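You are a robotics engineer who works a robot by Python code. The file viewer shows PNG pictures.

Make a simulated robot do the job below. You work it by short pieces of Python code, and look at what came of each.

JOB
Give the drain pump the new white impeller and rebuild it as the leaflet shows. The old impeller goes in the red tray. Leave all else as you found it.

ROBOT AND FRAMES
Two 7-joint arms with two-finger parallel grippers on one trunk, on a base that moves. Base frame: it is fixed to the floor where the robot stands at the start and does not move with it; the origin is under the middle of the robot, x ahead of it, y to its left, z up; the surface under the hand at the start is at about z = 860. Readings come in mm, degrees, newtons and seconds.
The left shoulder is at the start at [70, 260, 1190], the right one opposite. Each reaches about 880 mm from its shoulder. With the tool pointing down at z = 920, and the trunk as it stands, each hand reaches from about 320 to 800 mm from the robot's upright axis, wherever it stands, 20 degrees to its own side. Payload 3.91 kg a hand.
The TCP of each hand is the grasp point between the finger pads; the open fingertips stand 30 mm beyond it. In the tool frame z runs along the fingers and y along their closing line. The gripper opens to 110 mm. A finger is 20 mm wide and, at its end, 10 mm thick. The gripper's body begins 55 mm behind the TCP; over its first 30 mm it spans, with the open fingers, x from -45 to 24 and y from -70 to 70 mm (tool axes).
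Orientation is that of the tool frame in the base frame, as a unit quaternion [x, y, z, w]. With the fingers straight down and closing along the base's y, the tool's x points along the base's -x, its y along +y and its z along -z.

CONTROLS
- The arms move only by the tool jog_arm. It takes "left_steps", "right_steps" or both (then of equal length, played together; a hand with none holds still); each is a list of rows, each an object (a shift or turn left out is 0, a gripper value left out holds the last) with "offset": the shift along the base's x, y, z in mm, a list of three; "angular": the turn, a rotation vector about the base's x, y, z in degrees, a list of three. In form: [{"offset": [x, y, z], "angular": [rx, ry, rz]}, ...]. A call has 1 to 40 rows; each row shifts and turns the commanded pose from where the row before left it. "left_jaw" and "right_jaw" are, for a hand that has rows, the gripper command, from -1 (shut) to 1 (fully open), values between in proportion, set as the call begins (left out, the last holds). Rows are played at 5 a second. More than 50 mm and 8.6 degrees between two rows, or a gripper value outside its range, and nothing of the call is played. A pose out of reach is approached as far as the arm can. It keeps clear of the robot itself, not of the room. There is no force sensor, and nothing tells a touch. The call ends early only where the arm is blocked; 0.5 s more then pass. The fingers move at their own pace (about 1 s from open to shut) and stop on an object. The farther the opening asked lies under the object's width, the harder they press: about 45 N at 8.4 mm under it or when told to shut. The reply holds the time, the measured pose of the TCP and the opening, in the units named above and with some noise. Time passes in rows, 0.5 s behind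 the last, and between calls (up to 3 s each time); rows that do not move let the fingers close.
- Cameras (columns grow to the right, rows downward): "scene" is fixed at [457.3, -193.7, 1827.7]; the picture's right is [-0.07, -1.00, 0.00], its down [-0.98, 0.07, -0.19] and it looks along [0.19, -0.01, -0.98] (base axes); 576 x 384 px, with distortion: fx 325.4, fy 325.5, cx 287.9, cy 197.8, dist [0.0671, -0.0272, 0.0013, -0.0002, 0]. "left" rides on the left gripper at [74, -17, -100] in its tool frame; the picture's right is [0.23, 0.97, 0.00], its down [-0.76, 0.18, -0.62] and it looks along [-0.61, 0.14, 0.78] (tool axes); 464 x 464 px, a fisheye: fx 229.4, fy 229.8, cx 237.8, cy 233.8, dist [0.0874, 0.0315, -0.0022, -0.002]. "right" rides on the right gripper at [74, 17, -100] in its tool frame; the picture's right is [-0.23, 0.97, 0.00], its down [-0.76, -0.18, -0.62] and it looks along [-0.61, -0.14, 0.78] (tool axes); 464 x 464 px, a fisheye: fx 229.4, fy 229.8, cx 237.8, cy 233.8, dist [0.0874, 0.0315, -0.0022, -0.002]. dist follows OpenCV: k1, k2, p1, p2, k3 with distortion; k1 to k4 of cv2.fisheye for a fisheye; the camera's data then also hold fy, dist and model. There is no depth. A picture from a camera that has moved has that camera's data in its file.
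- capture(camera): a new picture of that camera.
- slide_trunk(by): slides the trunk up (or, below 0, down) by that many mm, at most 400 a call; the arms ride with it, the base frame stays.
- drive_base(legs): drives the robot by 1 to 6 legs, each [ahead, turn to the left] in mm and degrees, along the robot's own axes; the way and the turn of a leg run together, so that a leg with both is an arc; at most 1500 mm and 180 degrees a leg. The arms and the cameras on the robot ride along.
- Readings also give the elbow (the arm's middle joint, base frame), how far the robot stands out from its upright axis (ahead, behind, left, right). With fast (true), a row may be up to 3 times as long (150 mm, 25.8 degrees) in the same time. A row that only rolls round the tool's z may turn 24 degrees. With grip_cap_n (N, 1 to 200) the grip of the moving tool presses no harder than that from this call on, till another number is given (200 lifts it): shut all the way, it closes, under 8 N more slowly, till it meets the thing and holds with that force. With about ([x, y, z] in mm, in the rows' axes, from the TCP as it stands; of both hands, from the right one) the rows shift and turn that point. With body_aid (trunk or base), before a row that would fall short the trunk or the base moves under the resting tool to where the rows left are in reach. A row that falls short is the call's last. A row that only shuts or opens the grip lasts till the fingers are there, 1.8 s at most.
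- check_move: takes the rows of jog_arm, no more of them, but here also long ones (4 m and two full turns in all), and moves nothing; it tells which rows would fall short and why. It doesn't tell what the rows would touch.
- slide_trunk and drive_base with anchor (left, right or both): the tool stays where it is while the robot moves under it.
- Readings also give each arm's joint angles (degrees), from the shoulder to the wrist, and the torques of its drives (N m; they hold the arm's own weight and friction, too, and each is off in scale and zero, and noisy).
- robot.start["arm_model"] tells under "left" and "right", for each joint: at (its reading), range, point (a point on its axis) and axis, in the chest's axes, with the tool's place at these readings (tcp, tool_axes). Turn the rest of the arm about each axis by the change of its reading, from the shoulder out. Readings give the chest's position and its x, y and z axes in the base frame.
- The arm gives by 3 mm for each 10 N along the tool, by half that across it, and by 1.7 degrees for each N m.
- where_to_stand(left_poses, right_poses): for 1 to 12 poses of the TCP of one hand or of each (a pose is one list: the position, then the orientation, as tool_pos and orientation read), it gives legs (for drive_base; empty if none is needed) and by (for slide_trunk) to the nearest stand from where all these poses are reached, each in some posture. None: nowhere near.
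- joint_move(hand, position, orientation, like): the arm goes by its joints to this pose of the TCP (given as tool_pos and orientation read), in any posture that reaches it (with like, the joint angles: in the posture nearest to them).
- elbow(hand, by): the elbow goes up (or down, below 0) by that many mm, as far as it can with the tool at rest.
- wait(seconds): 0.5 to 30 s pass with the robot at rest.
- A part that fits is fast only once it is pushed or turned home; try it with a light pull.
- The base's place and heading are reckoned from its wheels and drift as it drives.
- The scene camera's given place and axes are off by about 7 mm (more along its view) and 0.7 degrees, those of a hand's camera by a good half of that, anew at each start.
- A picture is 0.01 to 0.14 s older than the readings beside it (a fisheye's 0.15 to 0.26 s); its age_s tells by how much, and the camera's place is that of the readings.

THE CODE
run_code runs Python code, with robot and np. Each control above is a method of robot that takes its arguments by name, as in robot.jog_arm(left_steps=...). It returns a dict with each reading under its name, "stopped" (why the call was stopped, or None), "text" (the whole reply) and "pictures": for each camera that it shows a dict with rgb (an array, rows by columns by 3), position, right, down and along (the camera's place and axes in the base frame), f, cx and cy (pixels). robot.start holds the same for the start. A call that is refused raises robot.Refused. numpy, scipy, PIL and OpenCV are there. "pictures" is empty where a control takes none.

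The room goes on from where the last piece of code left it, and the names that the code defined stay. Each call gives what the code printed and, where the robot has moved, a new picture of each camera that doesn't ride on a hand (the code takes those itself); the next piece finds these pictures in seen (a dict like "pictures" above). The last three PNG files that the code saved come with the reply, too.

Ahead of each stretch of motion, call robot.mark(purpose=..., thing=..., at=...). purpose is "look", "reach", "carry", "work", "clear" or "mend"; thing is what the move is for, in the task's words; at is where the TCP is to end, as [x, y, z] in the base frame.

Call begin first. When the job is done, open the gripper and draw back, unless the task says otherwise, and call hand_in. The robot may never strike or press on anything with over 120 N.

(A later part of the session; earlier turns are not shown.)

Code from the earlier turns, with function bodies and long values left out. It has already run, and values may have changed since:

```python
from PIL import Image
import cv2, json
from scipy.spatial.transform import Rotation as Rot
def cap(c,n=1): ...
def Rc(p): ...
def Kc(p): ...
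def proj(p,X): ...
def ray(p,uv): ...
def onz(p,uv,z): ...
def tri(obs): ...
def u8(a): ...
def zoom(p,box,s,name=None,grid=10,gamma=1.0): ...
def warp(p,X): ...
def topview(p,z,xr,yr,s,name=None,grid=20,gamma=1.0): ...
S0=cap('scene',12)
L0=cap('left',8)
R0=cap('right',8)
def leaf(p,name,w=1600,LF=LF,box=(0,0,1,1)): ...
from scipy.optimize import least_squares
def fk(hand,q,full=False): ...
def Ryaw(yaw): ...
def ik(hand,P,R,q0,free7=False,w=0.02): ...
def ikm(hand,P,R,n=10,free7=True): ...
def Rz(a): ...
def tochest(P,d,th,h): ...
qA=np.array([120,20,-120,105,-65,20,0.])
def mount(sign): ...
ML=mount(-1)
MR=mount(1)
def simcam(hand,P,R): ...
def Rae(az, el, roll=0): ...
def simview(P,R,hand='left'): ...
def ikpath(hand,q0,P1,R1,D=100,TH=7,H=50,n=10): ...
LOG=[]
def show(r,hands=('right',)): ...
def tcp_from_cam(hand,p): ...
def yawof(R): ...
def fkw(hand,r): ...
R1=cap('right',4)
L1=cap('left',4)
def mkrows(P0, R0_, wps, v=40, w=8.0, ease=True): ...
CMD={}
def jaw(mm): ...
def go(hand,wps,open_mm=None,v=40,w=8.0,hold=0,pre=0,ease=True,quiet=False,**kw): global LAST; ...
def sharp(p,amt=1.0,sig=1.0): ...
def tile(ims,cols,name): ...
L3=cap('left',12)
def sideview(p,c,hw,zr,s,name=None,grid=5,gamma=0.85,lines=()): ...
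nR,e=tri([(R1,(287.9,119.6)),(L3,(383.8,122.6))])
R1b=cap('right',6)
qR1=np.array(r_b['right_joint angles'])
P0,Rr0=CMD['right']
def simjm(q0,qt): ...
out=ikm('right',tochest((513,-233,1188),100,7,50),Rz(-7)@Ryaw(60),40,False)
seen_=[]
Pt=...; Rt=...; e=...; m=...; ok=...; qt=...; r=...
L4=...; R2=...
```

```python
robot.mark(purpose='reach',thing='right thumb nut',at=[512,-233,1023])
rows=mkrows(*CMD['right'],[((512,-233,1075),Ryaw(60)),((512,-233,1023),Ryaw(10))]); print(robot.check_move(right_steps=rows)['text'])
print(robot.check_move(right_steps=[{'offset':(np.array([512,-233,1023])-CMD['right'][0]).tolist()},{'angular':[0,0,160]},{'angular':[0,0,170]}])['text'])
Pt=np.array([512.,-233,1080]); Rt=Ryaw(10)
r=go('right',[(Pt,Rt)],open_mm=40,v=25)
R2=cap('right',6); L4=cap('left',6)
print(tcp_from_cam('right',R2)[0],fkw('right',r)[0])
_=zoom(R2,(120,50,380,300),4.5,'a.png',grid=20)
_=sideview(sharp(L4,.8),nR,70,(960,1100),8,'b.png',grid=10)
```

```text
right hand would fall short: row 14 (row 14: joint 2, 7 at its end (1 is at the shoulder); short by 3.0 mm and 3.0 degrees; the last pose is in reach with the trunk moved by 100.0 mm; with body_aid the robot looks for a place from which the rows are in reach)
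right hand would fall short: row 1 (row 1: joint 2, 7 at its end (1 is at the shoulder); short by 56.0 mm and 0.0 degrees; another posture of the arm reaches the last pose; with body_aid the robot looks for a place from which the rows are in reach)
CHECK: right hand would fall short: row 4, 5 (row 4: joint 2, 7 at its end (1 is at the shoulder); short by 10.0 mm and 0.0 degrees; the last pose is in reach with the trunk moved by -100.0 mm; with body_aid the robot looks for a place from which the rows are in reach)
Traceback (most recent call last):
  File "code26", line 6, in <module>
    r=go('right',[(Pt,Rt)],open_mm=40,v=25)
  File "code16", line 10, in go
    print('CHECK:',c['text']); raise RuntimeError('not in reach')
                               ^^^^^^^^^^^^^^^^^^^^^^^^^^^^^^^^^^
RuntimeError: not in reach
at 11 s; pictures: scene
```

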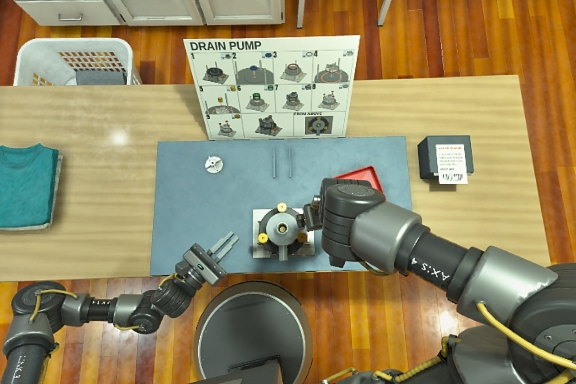

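```python
for yaw in [20,25,30]:
    print(yaw,robot.check_move(right_steps=[{'offset':(np.array([512,-233,1080])-CMD['right'][0]).tolist(),'angular':[0,0,yaw-7]},{'offset':[0,0,-57]},{'angular':[0,0,160]},{'angular':[0,0,170]}])['text'])
for z in [1110,1023]:
    qt,e,m=ik('right',tochest((512,-233,z),100,7,50),Rz(-7)@Ryaw(25),qR1); print(z,qt,e,m)
Pt=np.array([512.,-233,1110]); Rt=Ryaw(25)
qt,e,m=ik('right',tochest(Pt,100,7,50),Rz(-7)@Rt,qR1)
try:
    r=robot.joint_move(hand='right',position=Pt.tolist(),orientation=Rot.from_matrix(Rt).as_quat().tolist(),like=qt.round(1).tolist())
    print(r['text']); LAST=r; CMD['right']=(Pt,Rt)
    R2=cap('right',6); L4=cap('left',6)
    print(tcp_from_cam('right',R2)[0],fkw('right',r)[0])
    _=zoom(R2,(120,50,380,300),4.5,'a.png',grid=20)
    _=sideview(sharp(L4,.8),nR,70,(960,1120),8,'b.png',grid=10)
except robot.Refused as ex: print('refused',ex)
```

```text
20 every row is in reach
25 every row is in reach
30 every row is in reach
1110 [-39.44 138.85  50.86 137.52 -61.95  22.83 161.15] 0.010242080745462205 6.483901740085798
1023 [-52.27 140.62  45.83 138.4  -57.44   6.34 161.62] 0.013121679328951308 5.6030391139125015
time: 11.8
left_tool_pos: [522.6, -32.1, 944.8]
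left_orientation: [0.678, -0.303, 0.612, 0.272]
left_opening: 8.3
left_joint angles: [51.0, 18.1, -113.7, 116.7, 48.4, -32.7, -146.7]
left_joint torques: [17.22, -2.47, 6.25, 4.53, 0.7, 0.53, 0.08]
left_elbow: [402.4, 398.8, 998.8]
right_tool_pos: [511.1, -232.3, 1109.3]
right_orientation: [-0.217, 0.976, 0.0, 0.001]
right_opening: 110.1
right_joint angles: [-37.8, 140.1, 48.1, 137.7, -59.5, 22.5, 161.3]
right_joint torques: [13.5, 5.72, 3.59, -4.07, 0.12, 0.03, 0.05]
right_elbow: [432.0, -447.2, 1468.9]
trunk travel left (down, up): [-751.0, 189.0]
robot x, y, heading: [100.6, 4.1, 7.0]
stands out: [444.0, 284.0, 420.0, 565.0]
chest position: [100.4, 6.1, 1239.4]
chest axes: [[0.9927, 0.1202, 0.0], [-0.1202, 0.9927, -0.0002], [-0.0001, 0.0001, 1.0]]
[ 513.14 -233.42 1110.83] [ 511.55 -232.95 1109.34]
at 12 s; pictures: scene, a.png, b.png
```

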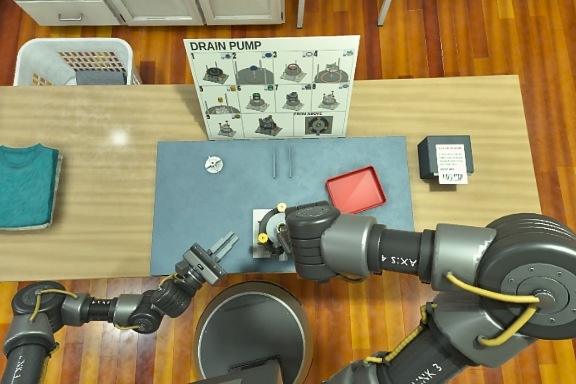

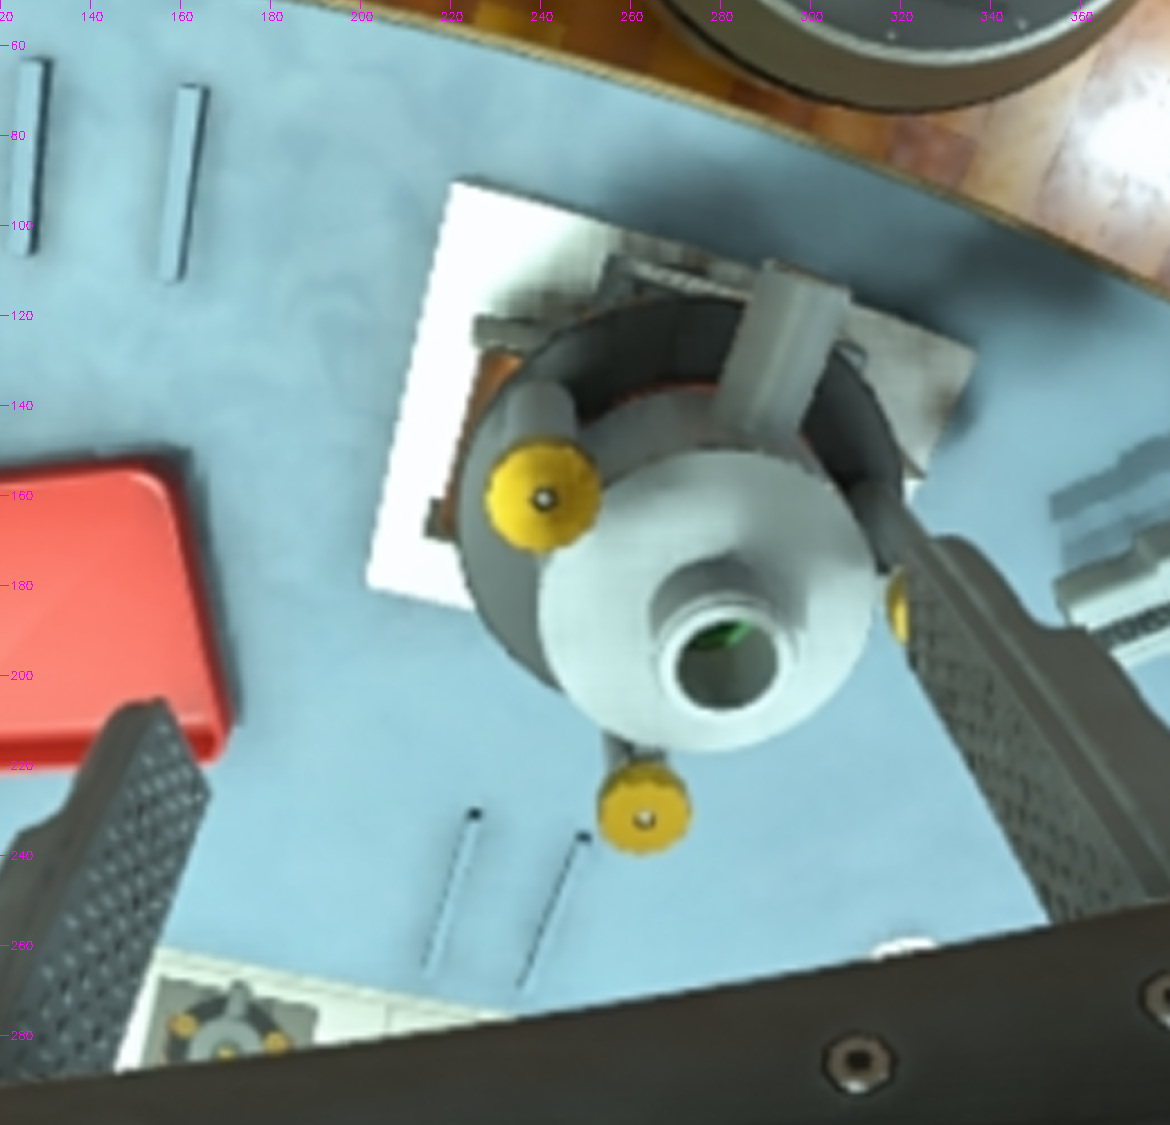

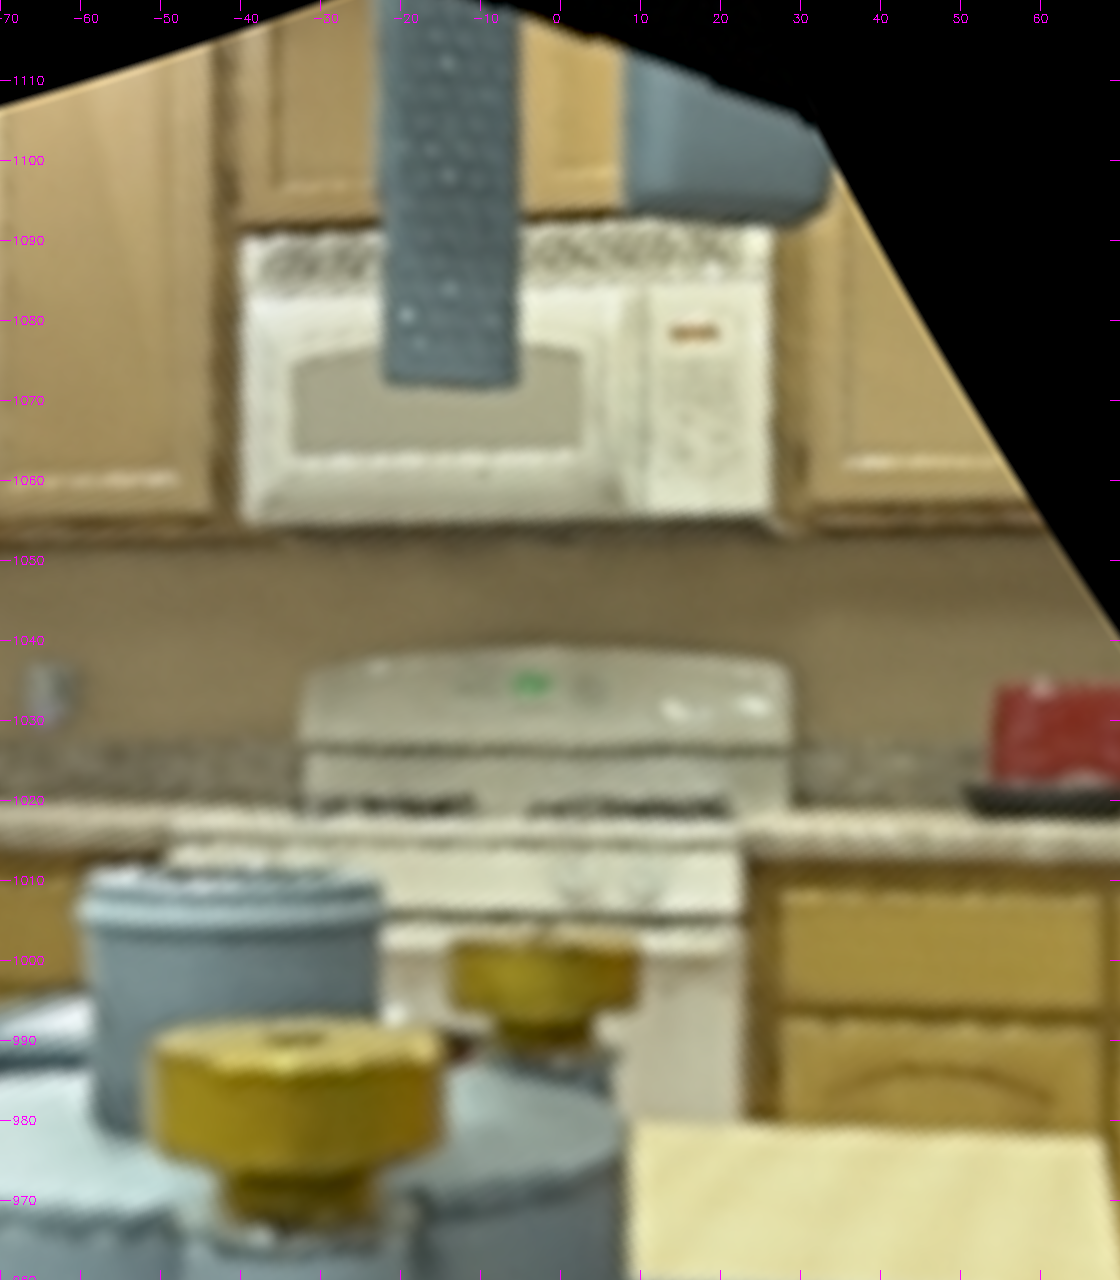

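```python
def toolcam(m,b):
    p={k:b[k] for k in ['f','fy','cx','cy','dist','model']}
    p['position']=m[0]; p['right'],p['down'],p['along']=m[1]; return p
tc=toolcam(MR,R0)
for s in (-1,1):
    for x in (10,-10):
        print(s,x,proj(tc,[x,55*s,30]),proj(tc,[x,55*s,0]),proj(tc,[x,55*s,-30]))
def mark(im,box,s,uvs,col=(255,0,0),r=3):
    for uv in np.reshape(uvs,(-1,2)):
        cv2.circle(im,(int(round((uv[0]-box[0])*s*16)),int(round((uv[1]-box[1])*s*16))),r*16,col,1,cv2.LINE_AA,4)
    return im
ims=[]
for p in (R0,R1b,R2):
  for box in [(125,195,185,255),(305,160,365,220)]:
    im=zoom(p,box,10,gamma=0.7,grid=5)
    mark(im,box,10,[proj(tc,[x,55*s,z]) for s in(-1,1) for x in(10,-10) for z in (30,15,0)]); ims.append(im)
tile([ims[i] for i in (0,2,4,1,3,5)],3,'a.png')
```

```text
-1 10 [156.25 205.63] [142.01 232.96] [123.29 271.37]
-1 -10 [167.71 228.44] [156.75 257.34] [142.96 296.16]
1 10 [320.99 171.04] [338.15 194.45] [362.53 230.07]
1 -10 [321.92 198.39] [337.14 225.03] [357.42 263.04]
at 12 s; pictures: a.png
```

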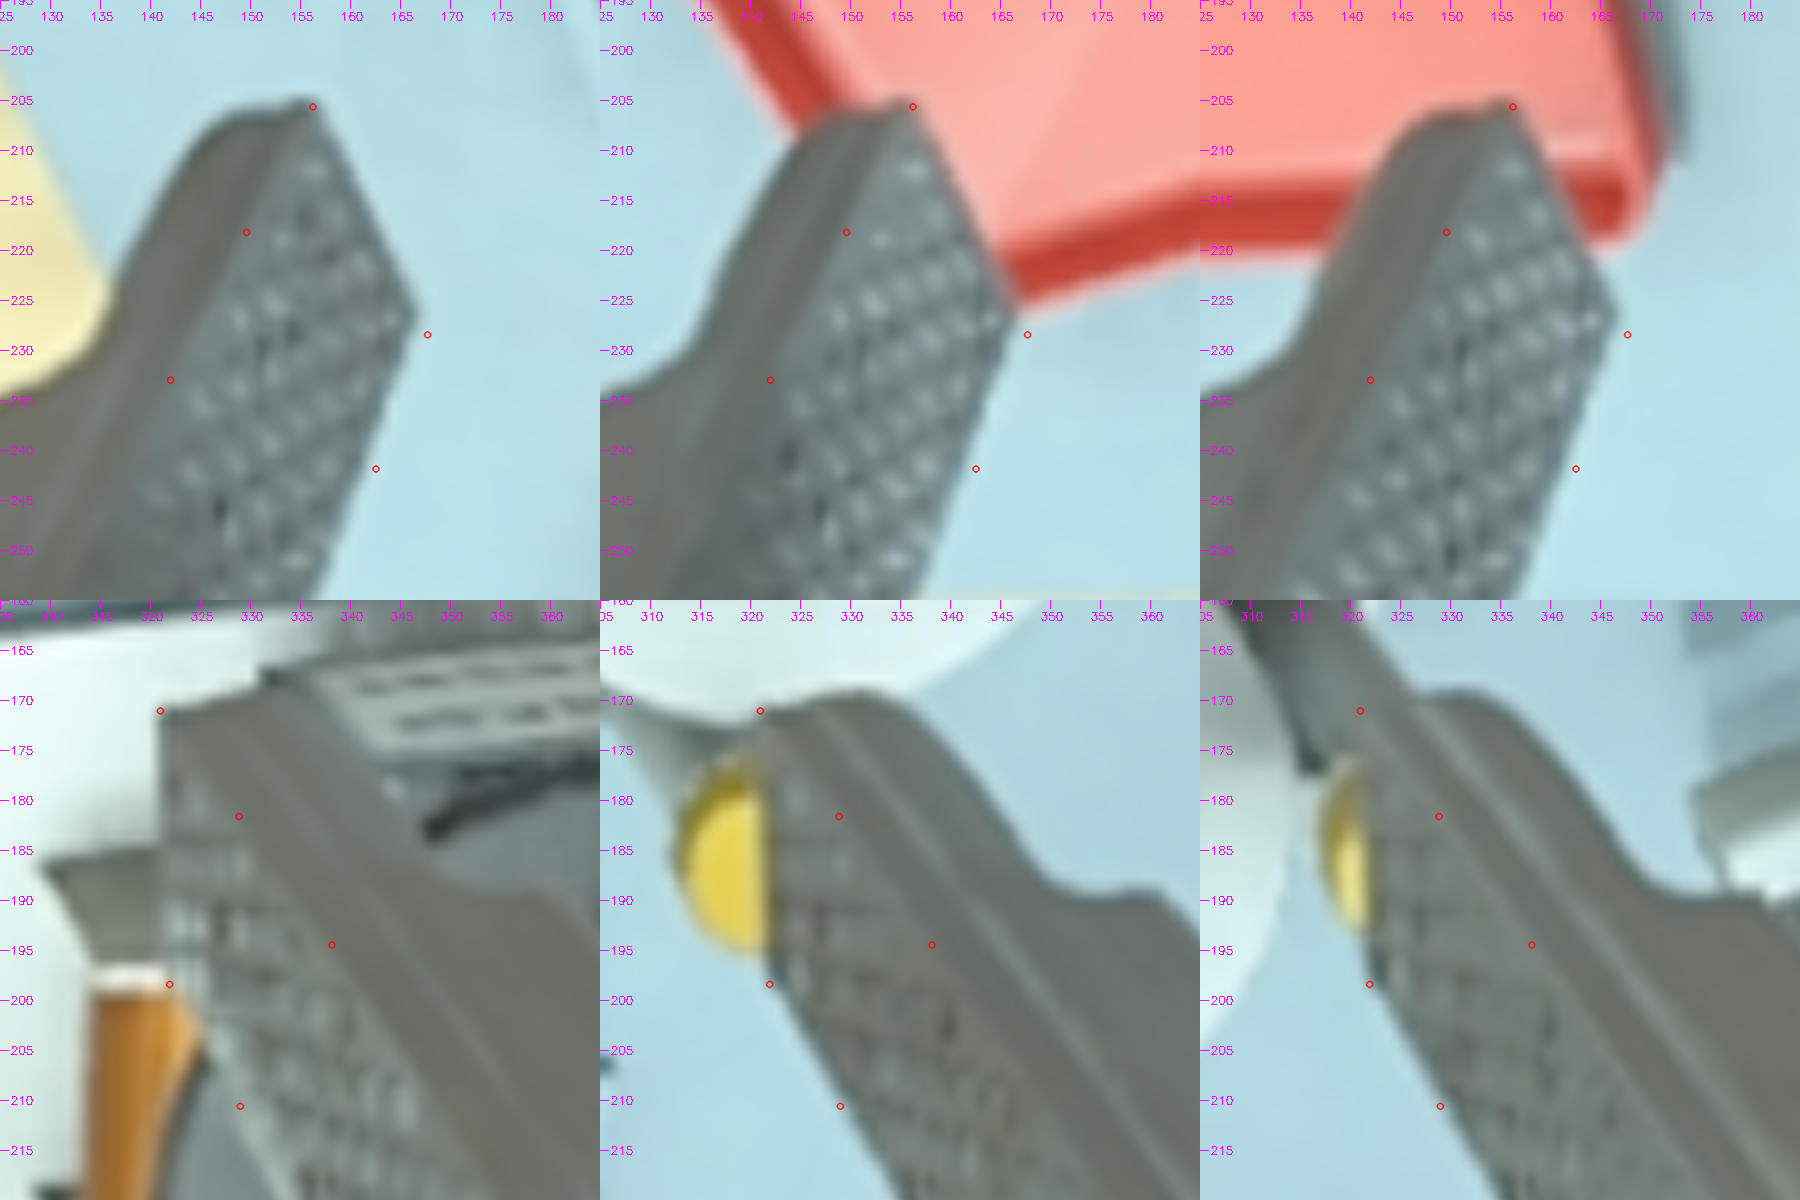

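```python
def crops(p,uvs,h=9,s=16,gamma=0.8):
    out=[]
    for uv in uvs:
        box=(int(uv[0])-h,int(uv[1])-h,int(uv[0])+h,int(uv[1])+h)
        im=zoom(p,box,s,grid=5,gamma=gamma); mark(im,box,s,[uv]); out.append(im)
    return out
O={} # observations: name -> {pic: uv}
O['nR']={'R1':(287.9,119.6),'R2':(240.7,160.6),'L3':(383.8,122.6),'L0':(16.3,230.3),'S0':(301.4,236.4)}
O['nL']={'R1':(374.8,123.5),'L1':(43.8,131.0),'L3':(353.2,121.1),'R0':(422.7,229.7),'S0':(262.4,237.2)}
O['nF']={'R2':(263.3,232.0),'L1':(16.6,176.2),'L3':(306.0,89.6),'S0':(281.5,206.5)}
O['inl']={'R1':(333.7,143.3),'R2':(281.5,198.0),'L3':(354.8,101.6),'S0':(282,227.5)}
O['pNR']={'R1':(244.7,71.5),'R2':(220.5,90.0),'L1':(27.3,60.2),'L0':(43.3,155.7),'R0':(297.5,164.8),'S0':(314.4,255.7)}
O['pNL']={'R1':(361.8,76.3),'R2':(337.0,128.0),'L1':(124.3,87.0),'R0':(403.3,155),'S0':(252.5,257.6)}
O['pFR']={'R1':(247.0,161.5),'R2':(201.3,180.3),'R0':(298.5,236.3),'S0':(312.4,207.6)}
O['pFL']={'L1':(111.0,168.3),'S0':(252.3,208.9),'L0':(140.0,243.3)}
PIC={'R0':R0,'R1':R1,'R2':R2,'L0':L0,'L1':L1,'L3':L3,'S0':S0}
ims=[]
for k,o in O.items():
    row=[]
    for n,uv in o.items():
        im=crops(PIC[n],[uv],h=14 if k[0]!='p' else 7,s=8 if k[0]!='p' else 16)[0]; cv2.putText(im,k+' '+n,(60,210),0,0.6,(0,0,255),2); row.append(im)
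    ims+=row
tile(ims,8,'a.png')
```

```text
at 12 s; pictures: a.png
```

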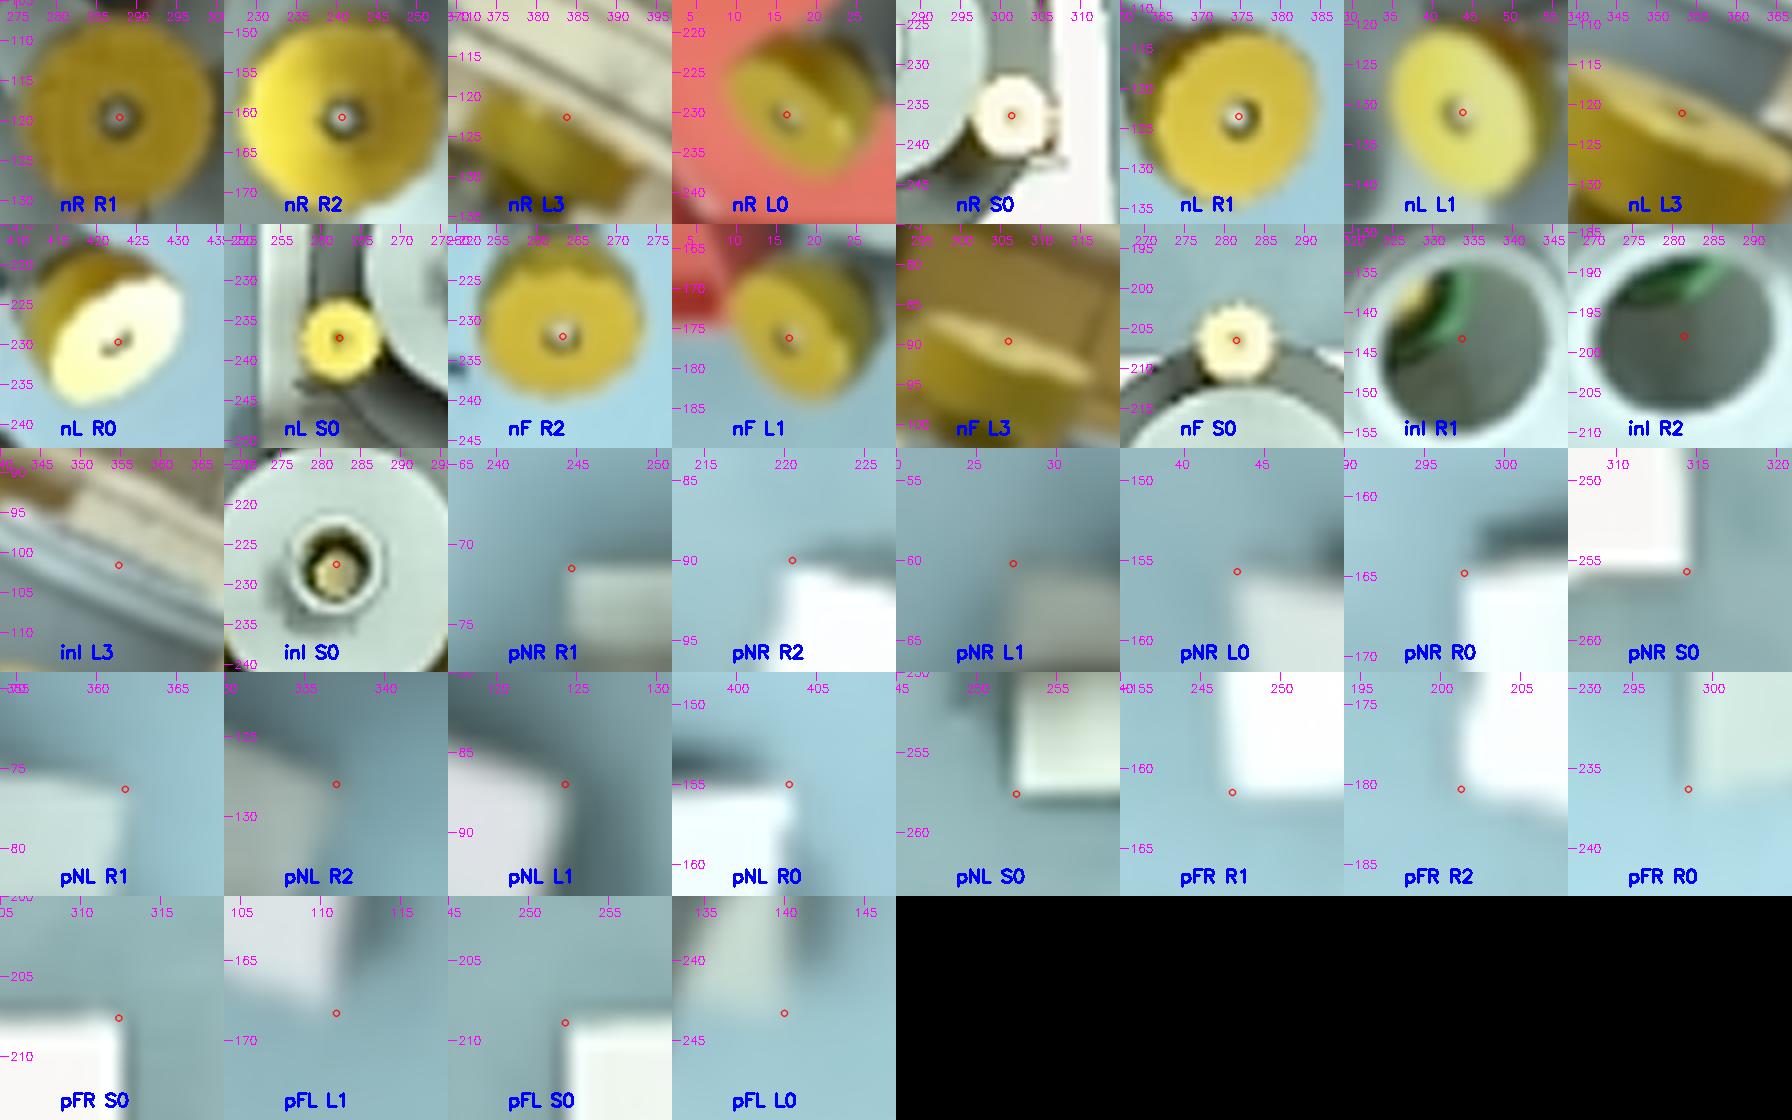

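```python
def rv(v): return Rot.from_rotvec(np.radians(v)).as_matrix()
def handcam(hand,P,R,m):
    b=L0 if hand=='left' else R0
    p={k:b[k] for k in ['f','fy','cx','cy','dist','model']}
    p['position']=np.array(P)+R@m[0]; p['right'],p['down'],p['along']=m[1]@R.T; return p
HP={}
HP['R0']=('right',np.array([401.2,-342.7,1092.1]),Ryaw(0),True)
HP['L0']=('left',np.array([386.1,37.3,1084.6]),Ryaw(0),True)
HP['R1']=('right',np.array([537.4,-287.0,1142.2]),Ryaw(7.0),False)
HP['L1']=('left',np.array([476.4,88.5,1135.5]),Ryaw(6.9),False)
HP['R2']=('right',np.array([511.9,-232.9,1109.9]),Ryaw(25),False)
a,b=tcp_from_cam('left',L3),tcp_from_cam('left',L4)
HP['L3']=('left',(a[0]+b[0]+np.array([522.7,-32.4,944.6])+np.array([522.6,-32.1,944.8]))/4,Rot.from_matrix([a[1],b[1]]).mean().as_matrix(),False)
FING=[((1,-55),(156.3,204.6)),((-1,-55),(167,226.5)),((1,55),(321,170.7)),((-1,55),(321.7,196.8))]
def BA(O,HP,FING,verbose=True,sig=None):
    names=list(O); hp=list(HP); sig=sig or {}
    X0=[]
    for k in names:
        obs=[(handcam(HP[n][0],HP[n][1],HP[n][2],MR if HP[n][0]=='right' else ML) if n in HP else S0,uv) for n,uv in O[k].items()]
        X0.append(tri(obs)[0])
    def unpack(x):
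        mr=(MR[0]+x[0:3],MR[1]@rv(x[3:6]).T); ml=(ML[0]+x[6:9],ML[1]@rv(x[9:12]).T)
        Rb=Rz(x[20]); tb=np.array([x[18],x[19],0]); cb=np.array([545,-185,0])
        cams={}; poses={}
        for i,n in enumerate(hp):
            h,P,R,pre=HP[n]; d=x[22+6*i:28+6*i]; P=P+d[:3]; R=rv(d[3:])@R
            if pre: P=Rb@(P-cb)+cb+tb; R=Rb@R
            cams[n]=handcam(h,P,R,mr if h=='right' else ml); poses[n]=(P,R)
        s={k:S0[k] for k in ['f','fy','cx','cy','dist','model']}
        s['position']=Rb@(S0['position']+x[12:15]-cb)+cb+tb; s['right'],s['down'],s['along']=Rc(S0)@rv(x[15:18]).T@Rb.T; cams['S0']=s
        X=dict(zip(names,x[22+6*len(hp):].reshape(-1,3)))
        return mr,ml,cams,X,poses
    def f(x):
        mr,ml,cams,X,_=unpack(x)
        e=[x[0:3]/2.3,x[3:6]/.25,x[6:9]/2.3,x[9:12]/.25,x[12:15]/6,x[15:18]/.5,x[18:20]/8,[x[20]/.7,x[21]/.5]]
        for i,n in enumerate(hp):
            sp,sr=sig.get(n,(.6,.12)); e+=[x[22+6*i:25+6*i]/sp,x[25+6*i:28+6*i]/sr]
        for n in cams:
            ks=[k for k in names if n in O[k]]
            if ks: e.append(((proj(cams[n],[X[k] for k in ks])-np.array([O[k][n] for k in ks]))/.3).ravel())
        t=toolcam(mr,R0)
        for (sx,y),uv in FING: e.append((proj(t,[sx*(9.7+x[21]),y,30])-uv)/.4)
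        N=np.array([X['nR'],X['nL'],X['nF']]); c=N.mean(0); d=np.linalg.norm(N-np.roll(N,1,0),axis=1)
        e+=[(N[:,2]-c[2])/.2,(d-d.mean())/.3,(X['inl']-c)[:2]/.6]
        z=np.array([X[k][2] for k in ('pNR','pNL','pFR','pFL')]); e.append((z-z.mean())/.3)
        return np.concatenate(e)
    s=least_squares(f,np.r_[np.zeros(22+6*len(hp)),np.ravel(X0)],loss='soft_l1',f_scale=2)
    mr,ml,cams,X,poses=unpack(s.x)
    if verbose:
        print('cost',s.cost,'mr',s.x[:6],'ml',s.x[6:12],'sc',s.x[12:18],'drift',s.x[18:21],'pad',9.7+s.x[21])
        for i,n in enumerate(hp): print(n,s.x[22+6*i:28+6*i])
        for k in names: print(k,X[k],{n:(proj(cams[n],X[k])-uv).round(1).tolist() for n,uv in O[k].items()})
    return mr,ml,cams,X,poses
mr,ml,CAM,X,POSE=BA(O,HP,FING)
N=np.array([X['nR'],X['nL'],X['nF']]); print(N.mean(0),np.linalg.norm(N-N.mean(0),axis=1))
```

```text
cost 89.77289032967258 mr [ 0.12  0.29  0.03  0.15 -0.36 -0.05] ml [-1.42 -2.09 -0.95  0.   -0.16  0.07] sc [-1.7  -0.54 -7.44  0.17 -0.17 -0.67] drift [-4.88 -0.9  -0.03] pad 9.560781770737698
R0 [ 0.29  0.14  0.37  0.03 -0.1   0.06]
L0 [-0.3  -0.14  0.16 -0.02  0.01 -0.12]
R1 [ 0.68  0.85 -0.02  0.03 -0.04  0.04]
L1 [ 0.44  0.12 -0.4   0.19  0.    0.05]
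R2 [-1.18 -2.24 -0.12 -0.08  0.05 -0.24]
L3 [-0.14  0.25  0.07 -0.    0.04  0.13]
nR [ 513.08 -231.9  1000.16] {'R1': [0.4, -0.3], 'R2': [0.3, -0.2], 'L3': [-0.1, -0.1], 'L0': [0.0, 0.1], 'S0': [0.0, 0.1]}
nL [ 519.53 -135.04 1000.08] {'R1': [-0.1, -0.0], 'L1': [-0.2, 0.2], 'L3': [0.6, 0.1], 'R0': [-0.1, 0.0], 'S0': [0.3, 0.1]}
nF [ 593.25 -188.66 1000.24] {'R2': [-0.5, 0.4], 'L1': [0.2, -0.1], 'L3': [-0.6, 0.1], 'S0': [0.1, 0.1]}
inl [ 539.12 -184.85 1009.56] {'R1': [-0.0, 0.9], 'R2': [-0.1, -0.5], 'L3': [-0.0, -0.1], 'S0': [-0.2, -0.1]}
pNR [ 464.83 -268.76  874.47] {'R1': [-0.1, 0.2], 'R2': [-0.1, 0.1], 'L1': [0.2, -0.1], 'L0': [-0.1, -0.3], 'R0': [-0.0, 0.1], 'S0': [-0.2, 0.2]}
pNL [475.79 -93.35 874.27] {'R1': [-0.2, -0.3], 'R2': [0.4, 0.2], 'L1': [-0.2, 0.3], 'R0': [0.0, -0.2], 'S0': [0.1, -0.1]}
pFR [ 604.18 -277.4   874.25] {'R1': [0.3, -0.1], 'R2': [-0.6, -0.2], 'R0': [0.2, 0.3], 'S0': [-0.2, -0.0]}
pFL [ 616.28 -101.44  874.34] {'L1': [0.1, -0.3], 'S0': [0.0, -0.2], 'L0': [-0.0, 0.2]}
[ 541.95 -185.2  1000.16] [54.9  54.94 51.41]
at 12 s; pictures: none, as the robot has not moved
```

```python
def BA(O,HP,FING,verbose=True,sig=None):
    names=list(O); hp=list(HP); sig=sig or {}
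    X0=[]
    for k in names:
        obs=[(handcam(HP[n][0],HP[n][1],HP[n][2],MR if HP[n][0]=='right' else ML) if n in HP else S0,uv) for n,uv in O[k].items()]
        X0.append(tri(obs)[0])
    def unpack(x):
        mr=(MR[0]+x[0:3],MR[1]@rv(x[3:6]).T); ml=(ML[0]+x[6:9],ML[1]@rv(x[9:12]).T)
        Rb=Rz(x[20]); tb=np.array([x[18],x[19],0]); cb=np.array([545,-185,0])
        cams={}; poses={}
        for i,n in enumerate(hp):
            h,P,R,pre=HP[n]; d=x[22+6*i:28+6*i]; P=P+d[:3]; R=rv(d[3:])@R
            if pre: P=Rb@(P-cb)+cb+tb; R=Rb@R
            cams[n]=handcam(h,P,R,mr if h=='right' else ml); poses[n]=(P,R)
        s={k:S0[k] for k in ['f','fy','cx','cy','dist','model']}
        s['position']=Rb@(S0['position']+x[12:15]-cb)+cb+tb; s['right'],s['down'],s['along']=Rc(S0)@rv(x[15:18]).T@Rb.T; cams['S0']=s
        X=dict(zip(names,x[22+6*len(hp):].reshape(-1,3)))
        return mr,ml,cams,X,poses
    def f(x):
        mr,ml,cams,X,_=unpack(x)
        e=[x[0:3]/2.3,x[3:6]/.25,x[6:9]/2.3,x[9:12]/.25,x[12:15]/6,x[15:18]/.5,x[18:20]/8,[x[20]/.7,x[21]/.5]]
        for i,n in enumerate(hp):
            sp,sr=sig.get(n,(.6,.12)); e+=[x[22+6*i:25+6*i]/sp,x[25+6*i:28+6*i]/sr]
        for n in cams:
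            ks=[k for k in names if n in O[k]]
            if ks: e.append(((proj(cams[n],[X[k] for k in ks])-np.array([O[k][n] for k in ks]))/.3).ravel())
        t=toolcam(mr,R0)
        for (sx,y),uv in FING: e.append((proj(t,[sx*(9.7+x[21]),y,30])-uv)/.4)
        N=np.array([X['nR'],X['nL'],X['nF']]); d=np.linalg.norm((N-X['inl'])[:,:2],axis=1)
        e+=[(N[:,2]-N[:,2].mean())/.2,(d-d.mean())/.8]
        z=np.array([X[k][2] for k in ('pNR','pNL','pFR','pFL')]); e.append((z-z.mean())/.3)
        return np.concatenate(e)
    s=least_squares(f,np.r_[np.zeros(22+6*len(hp)),np.ravel(X0)],loss='soft_l1',f_scale=2)
    mr,ml,cams,X,poses=unpack(s.x)
    if verbose:
        print('cost',s.cost,'mr',s.x[:6],'ml',s.x[6:12],'sc',s.x[12:18],'drift',s.x[18:21],'pad',9.7+s.x[21])
        for i,n in enumerate(hp): print(n,s.x[22+6*i:28+6*i])
        for k in names: print(k,X[k],{n:(proj(cams[n],X[k])-uv).round(1).tolist() for n,uv in O[k].items()})
    return mr,ml,cams,X,poses
O['inl']['R2']=(281.7,197.6)
mr,ml,CAM,X,POSE=BA(O,HP,FING)
N=np.array([X['nR'],X['nL'],X['nF']])-X['inl']; print(np.linalg.norm(N[:,:2],axis=1),np.degrees(np.arctan2(N[:,1],N[:,0])))
```

```text
cost 32.329791639342446 mr [ 0.08 -0.2  -0.12  0.01 -0.31 -0.16] ml [-1.85 -1.39 -0.26  0.04 -0.12  0.13] sc [-1.12 -0.19 -7.3   0.18 -0.12 -0.65] drift [-5.25 -0.9   0.04] pad 9.56249932439836
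R0 [ 0.27  0.14  0.35  0.02 -0.11  0.06]
L0 [-0.29 -0.15  0.38 -0.05 -0.   -0.11]
R1 [ 0.67  0.82  0.17  0.05 -0.03  0.05]
L1 [ 0.35  0.2  -0.53  0.16  0.03  0.04]
R2 [-1.25 -2.11 -0.31 -0.06  0.06 -0.17]
L3 [-0.02  0.17 -0.03 -0.01  0.04  0.1 ]
nR [ 513.08 -231.88  999.76] {'R1': [0.1, -0.2], 'R2': [-0.0, -0.1], 'L3': [-0.1, -0.2], 'L0': [-0.1, 0.1], 'S0': [0.2, -0.1]}
nL [ 519.35 -133.97  999.76] {'R1': [0.1, 0.1], 'L1': [0.0, 0.4], 'L3': [0.3, 0.1], 'R0': [-0.0, -0.0], 'S0': [0.1, 0.0]}
nF [ 592.25 -187.94 1000.01] {'R2': [-0.1, 0.0], 'L1': [0.0, -0.3], 'L3': [-0.5, 0.1], 'S0': [0.1, 0.3]}
inl [ 538.58 -184.26 1009.13] {'R1': [0.1, 0.5], 'R2': [-0.0, -0.4], 'L3': [0.1, 0.0], 'S0': [-0.2, -0.1]}
pNR [ 464.4  -268.33  874.34] {'R1': [-0.1, 0.2], 'R2': [-0.0, 0.1], 'L1': [0.1, 0.0], 'L0': [-0.0, -0.4], 'R0': [-0.0, 0.1], 'S0': [-0.1, 0.2]}
pNL [475.08 -92.63 874.2 ] {'R1': [-0.3, -0.3], 'R2': [0.4, 0.3], 'L1': [-0.1, 0.1], 'R0': [-0.0, -0.2], 'S0': [0.1, -0.1]}
pFR [ 603.79 -276.66  874.15] {'R1': [0.3, -0.2], 'R2': [-0.7, -0.2], 'R0': [0.1, 0.3], 'S0': [-0.2, -0.0]}
pFL [ 615.54 -100.92  874.24] {'L1': [0.1, -0.3], 'S0': [0.1, -0.2], 'L0': [0.0, 0.2]}
[54.01 53.83 53.8 ] [-118.17  110.92   -3.92]
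at 12 s; pictures: none, as the robot has not moved
```

```python
def shift(a,b,box):
    x0,y0,x1,y1=box
    A=a['rgb'][y0:y1,x0:x1].mean(2).astype(np.float32); B=b['rgb'][y0:y1,x0:x1].mean(2).astype(np.float32)
    W=np.eye(2,3,dtype=np.float32)
    try: cc,W=cv2.findTransformECC(A,B,W,cv2.MOTION_TRANSLATION,(3,100,1e-6),None,1)
    except cv2.error: return None
    return W[:,2],round(cc,3)
R2b=cap('right',6); L4b=cap('left',6)
print(R2['position'],R2b['position'],R2['age_s'],R2b['age_s'])
print('R2',shift(R2,R2b,(220,140,300,220)),'R1',shift(R1,R1b,(270,100,390,165)),R1['position'],R1b['position'])
print('L3-L4',shift(L3,L4,(280,80,400,200)),'L3-L4b',shift(L3,L4b,(280,80,400,200)),shift(L3,L4b,(60,20,230,130)))
```

```text
[ 438.5 -249.5 1210.5] [ 438.5 -249.5 1210.5] 0.212 0.212
R2 (array([ 0., -0.], dtype=float32), 1.0) R1 (array([0.04, 1.44], dtype=float32), 0.951) [ 462.9 -278.6 1242.1] [ 465.2 -278.1 1241.4]
L3-L4 (array([-2.14, -1.82], dtype=float32), 0.961) L3-L4b (array([-2.13, -1.8 ], dtype=float32), 0.961) (array([-2.64, -1.39], dtype=float32), 0.987)
at 12 s; pictures: none, as the robot has not moved
```

```python
robot.mark(purpose='reach',thing='right thumb nut',at=[513,-232,1023])
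r=go('right',[((513,-232,1045),Ryaw(22),22),((513,-232,1023),Ryaw(22),10)],open_mm=38,hold=2)
R3=cap('right',6); L5=cap('left',6)
print(tcp_from_cam('right',R3)[0],fkw('right',r)[0],'left drift',shift(L4,L5,(60,20,230,130)))
_=zoom(R3,(170,130,330,290),7,'a.png',grid=10)
_=sideview(sharp(L5,.8),nR,50,(970,1050),12,'b.png',grid=5)
```

```text
right t 13.8 [512.6, -231.7, 1022.3] yaw 22.0 z [-0.002, -0.0, -1.0] open 38.2 q [-51.1, 142.1, 43.4, 138.2, -55.1, 6.3, 164.4] tq [14.9, 4.6, 3.4, -2.11, 0.22, -0.07, 0.05]
[ 513.91 -230.73 1023.34] [ 512.27 -232.19 1021.86] left drift (array([-0.14,  0.05], dtype=float32), 0.998)
at 14 s; pictures: scene, a.png, b.png
```

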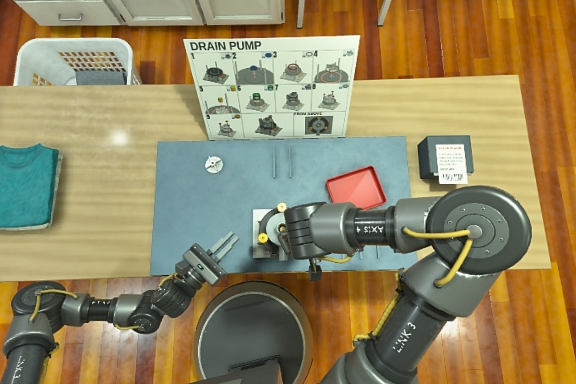

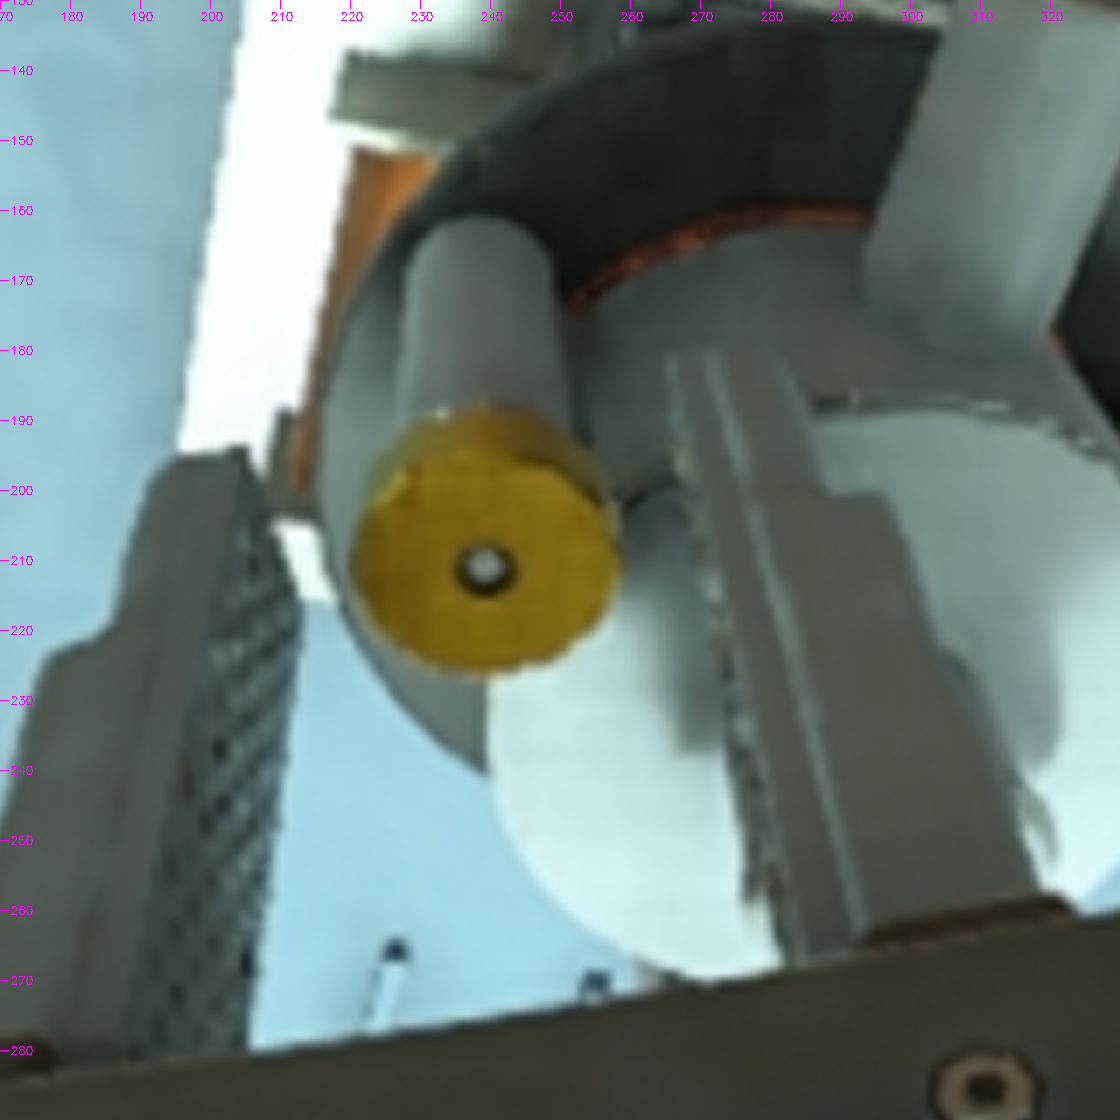

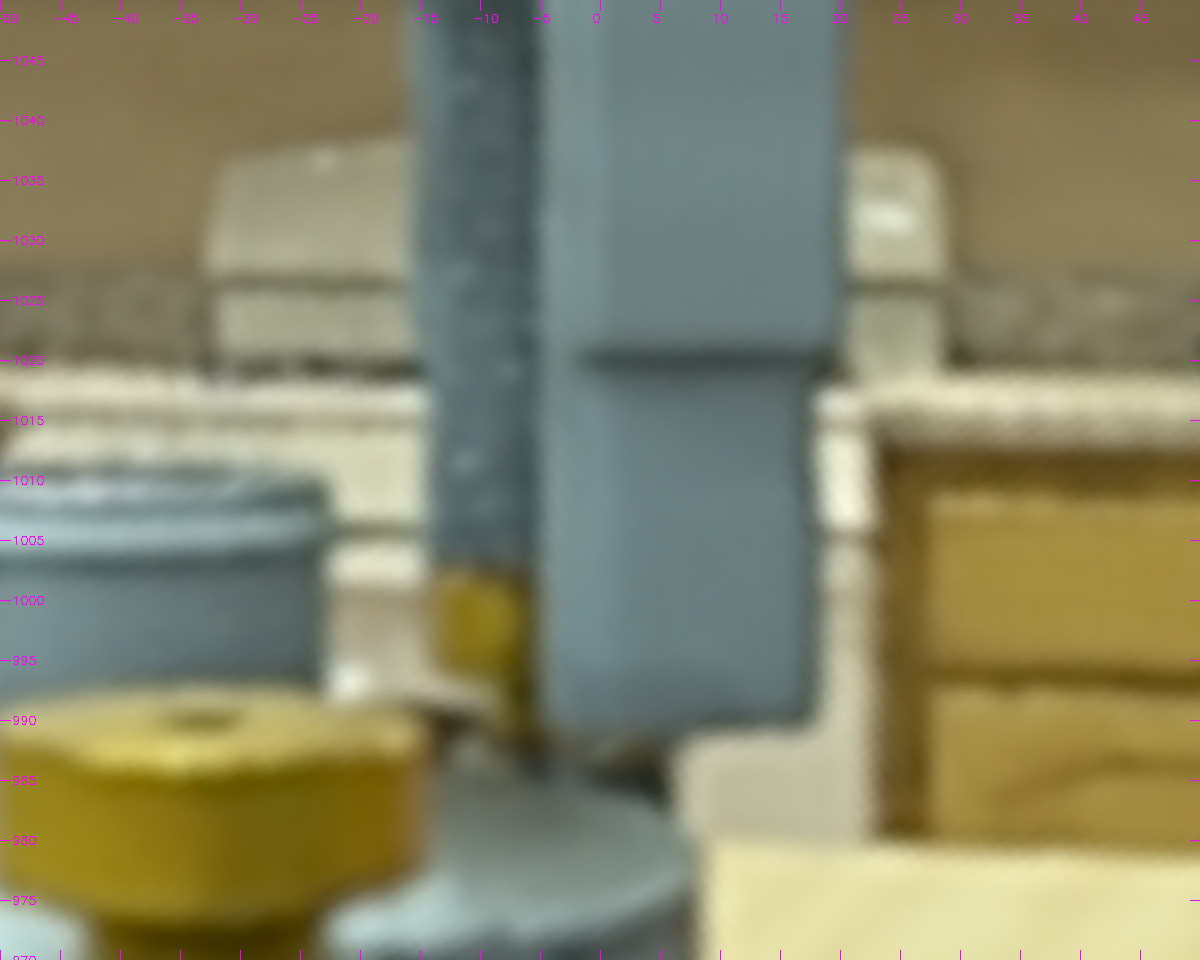

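```python
def track(a,b,uv,h=8,guess=(0,0)):
    A=cv2.getRectSubPix(a['rgb'].mean(2).astype(np.float32),(2*h+1,2*h+1),tuple(map(float,uv)))
    W=np.array([[1,0,uv[0]-h+guess[0]],[0,1,uv[1]-h+guess[1]]],np.float32)
    cc,W=cv2.findTransformECC(A,b['rgb'].mean(2).astype(np.float32),W,cv2.MOTION_TRANSLATION,(3,100,1e-6),None,1)
    return tuple((W[:,2]+h).astype(float))
for k in O:
    if 'R1' in O[k]: O[k]['R1b']=track(R1,R1b,O[k].pop('R1'),guess=(0,1.3))
    if 'L3' in O[k]: O[k]['L4']=track(L3,L4,O[k].pop('L3'),guess=(-2.1,-1.8))
HP['R1b']=HP.pop('R1'); HP.pop('L3')
ts=[tcp_from_cam('left',p) for p in (L4,L5)]; print([t[0] for t in ts])
lp=np.mean([l[2]['left_tool_pos'] for l in LOG[-2:]]+[t[0] for t in ts]+[[522.6,-32.1,944.8]],0); print(lp)
HP['L4']=('left',lp,Rot.from_matrix([t[1] for t in ts]+[Rot.from_quat(l[2]['left_orientation']).as_matrix() for l in LOG[-2:]]).mean().as_matrix(),False)
HP['R3']=('right',np.array([512.9,-231.7,1022.6]),Ryaw(22),False)
PIC.update(R1b=R1b,L4=L4,R3=R3)
mr,ml,CAM,X,POSE=BA(O,{k:v for k,v in HP.items() if k!='R3'},FING,sig={'R2':(2,.3),'L1':(2,.3)})
c3=handcam('right',*HP['R3'][1:3],mr)
im=zoom(R3,(130,60,400,300),5,grid=10)
for k in X: mark(im,(130,60,400,300),5,[proj(c3,X[k])]); print(k,proj(c3,X[k]))
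mark(im,(130,60,400,300),5,[proj(toolcam(mr,R0),[x,y,30]) for x in (9.56,-9.56) for y in (19.1,-19.1)],(0,255,0))
Image.fromarray(im).save('a.png')
```

```text
[array([521.87, -30.79, 943.05]), array([521.89, -30.88, 943.15])]
[522.35 -31.67 944.08]
cost 27.684033079370842 mr [ 0.35 -0.42  0.   -0.04 -0.44 -0.21] ml [-3.55 -1.75 -0.72 -0.02 -0.    0.14] sc [-0.35 -0.02 -9.22  0.18 -0.11 -0.59] drift [-3.98 -0.84  0.02] pad 9.56956203162277
R0 [ 0.47  0.15 -0.02 -0.02 -0.08  0.04]
L0 [-0.49 -0.15  0.09 -0.    0.03 -0.15]
L1 [ 1.96 -0.56 -1.69  0.2   0.15  0.04]
R2 [-0.22 -2.09 -0.66 -0.1  -0.03 -0.3 ]
R1b [ 0.07  0.18  0.83  0.08 -0.01  0.01]
L4 [-0.19  0.04 -0.53 -0.04  0.1   0.03]
nR [ 514.75 -231.68  999.17] {'R2': [0.0, 0.1], 'L0': [-0.1, -0.0], 'S0': [0.2, -0.0], 'R1b': [0.1, -0.2], 'L4': [0.2, -0.7]}
nL [ 521.19 -133.67  999.51] {'L1': [0.1, 0.2], 'R0': [-0.0, 0.1], 'S0': [-0.0, -0.0], 'R1b': [0.0, -0.0], 'L4': [0.1, 0.2]}
nF [ 594.22 -187.57  999.6 ] {'R2': [0.0, 0.2], 'L1': [-0.1, -0.1], 'S0': [0.0, 0.1], 'L4': [-0.2, 0.6]}
inl [ 540.07 -184.2  1008.92] {'R2': [-0.1, -0.4], 'S0': [-0.2, 0.0], 'R1b': [0.0, 0.1], 'L4': [-0.1, -0.2]}
pNR [ 466.19 -267.97  873.94] {'R2': [0.0, 0.1], 'L1': [0.1, -0.0], 'L0': [-0.0, -0.3], 'R0': [0.1, 0.0], 'S0': [-0.2, 0.2], 'R1b': [-0.3, 0.2]}
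pNL [476.86 -92.95 873.78] {'R2': [0.1, 0.1], 'L1': [-0.2, 0.0], 'R0': [-0.4, -0.1], 'S0': [0.2, -0.2], 'R1b': [0.6, -0.1]}
pFR [ 605.41 -275.9   873.8 ] {'R2': [-0.2, -0.2], 'R0': [0.4, 0.1], 'S0': [-0.3, 0.0], 'R1b': [-0.2, 0.1]}
pFL [ 616.94 -100.82  873.86] {'L1': [0.1, -0.2], 'S0': [0.1, -0.1], 'L0': [0.0, 0.2]}
nR [237.74 207.39]
nL [365.95 234.09]
nF [273.02 290.5 ]
inl [298.95 254.59]
pNR [209.15  96.43]
pNL [362.62 139.17]
pFR [192.97 209.92]
pFL [316.64 233.08]
at 14 s; pictures: a.png
```

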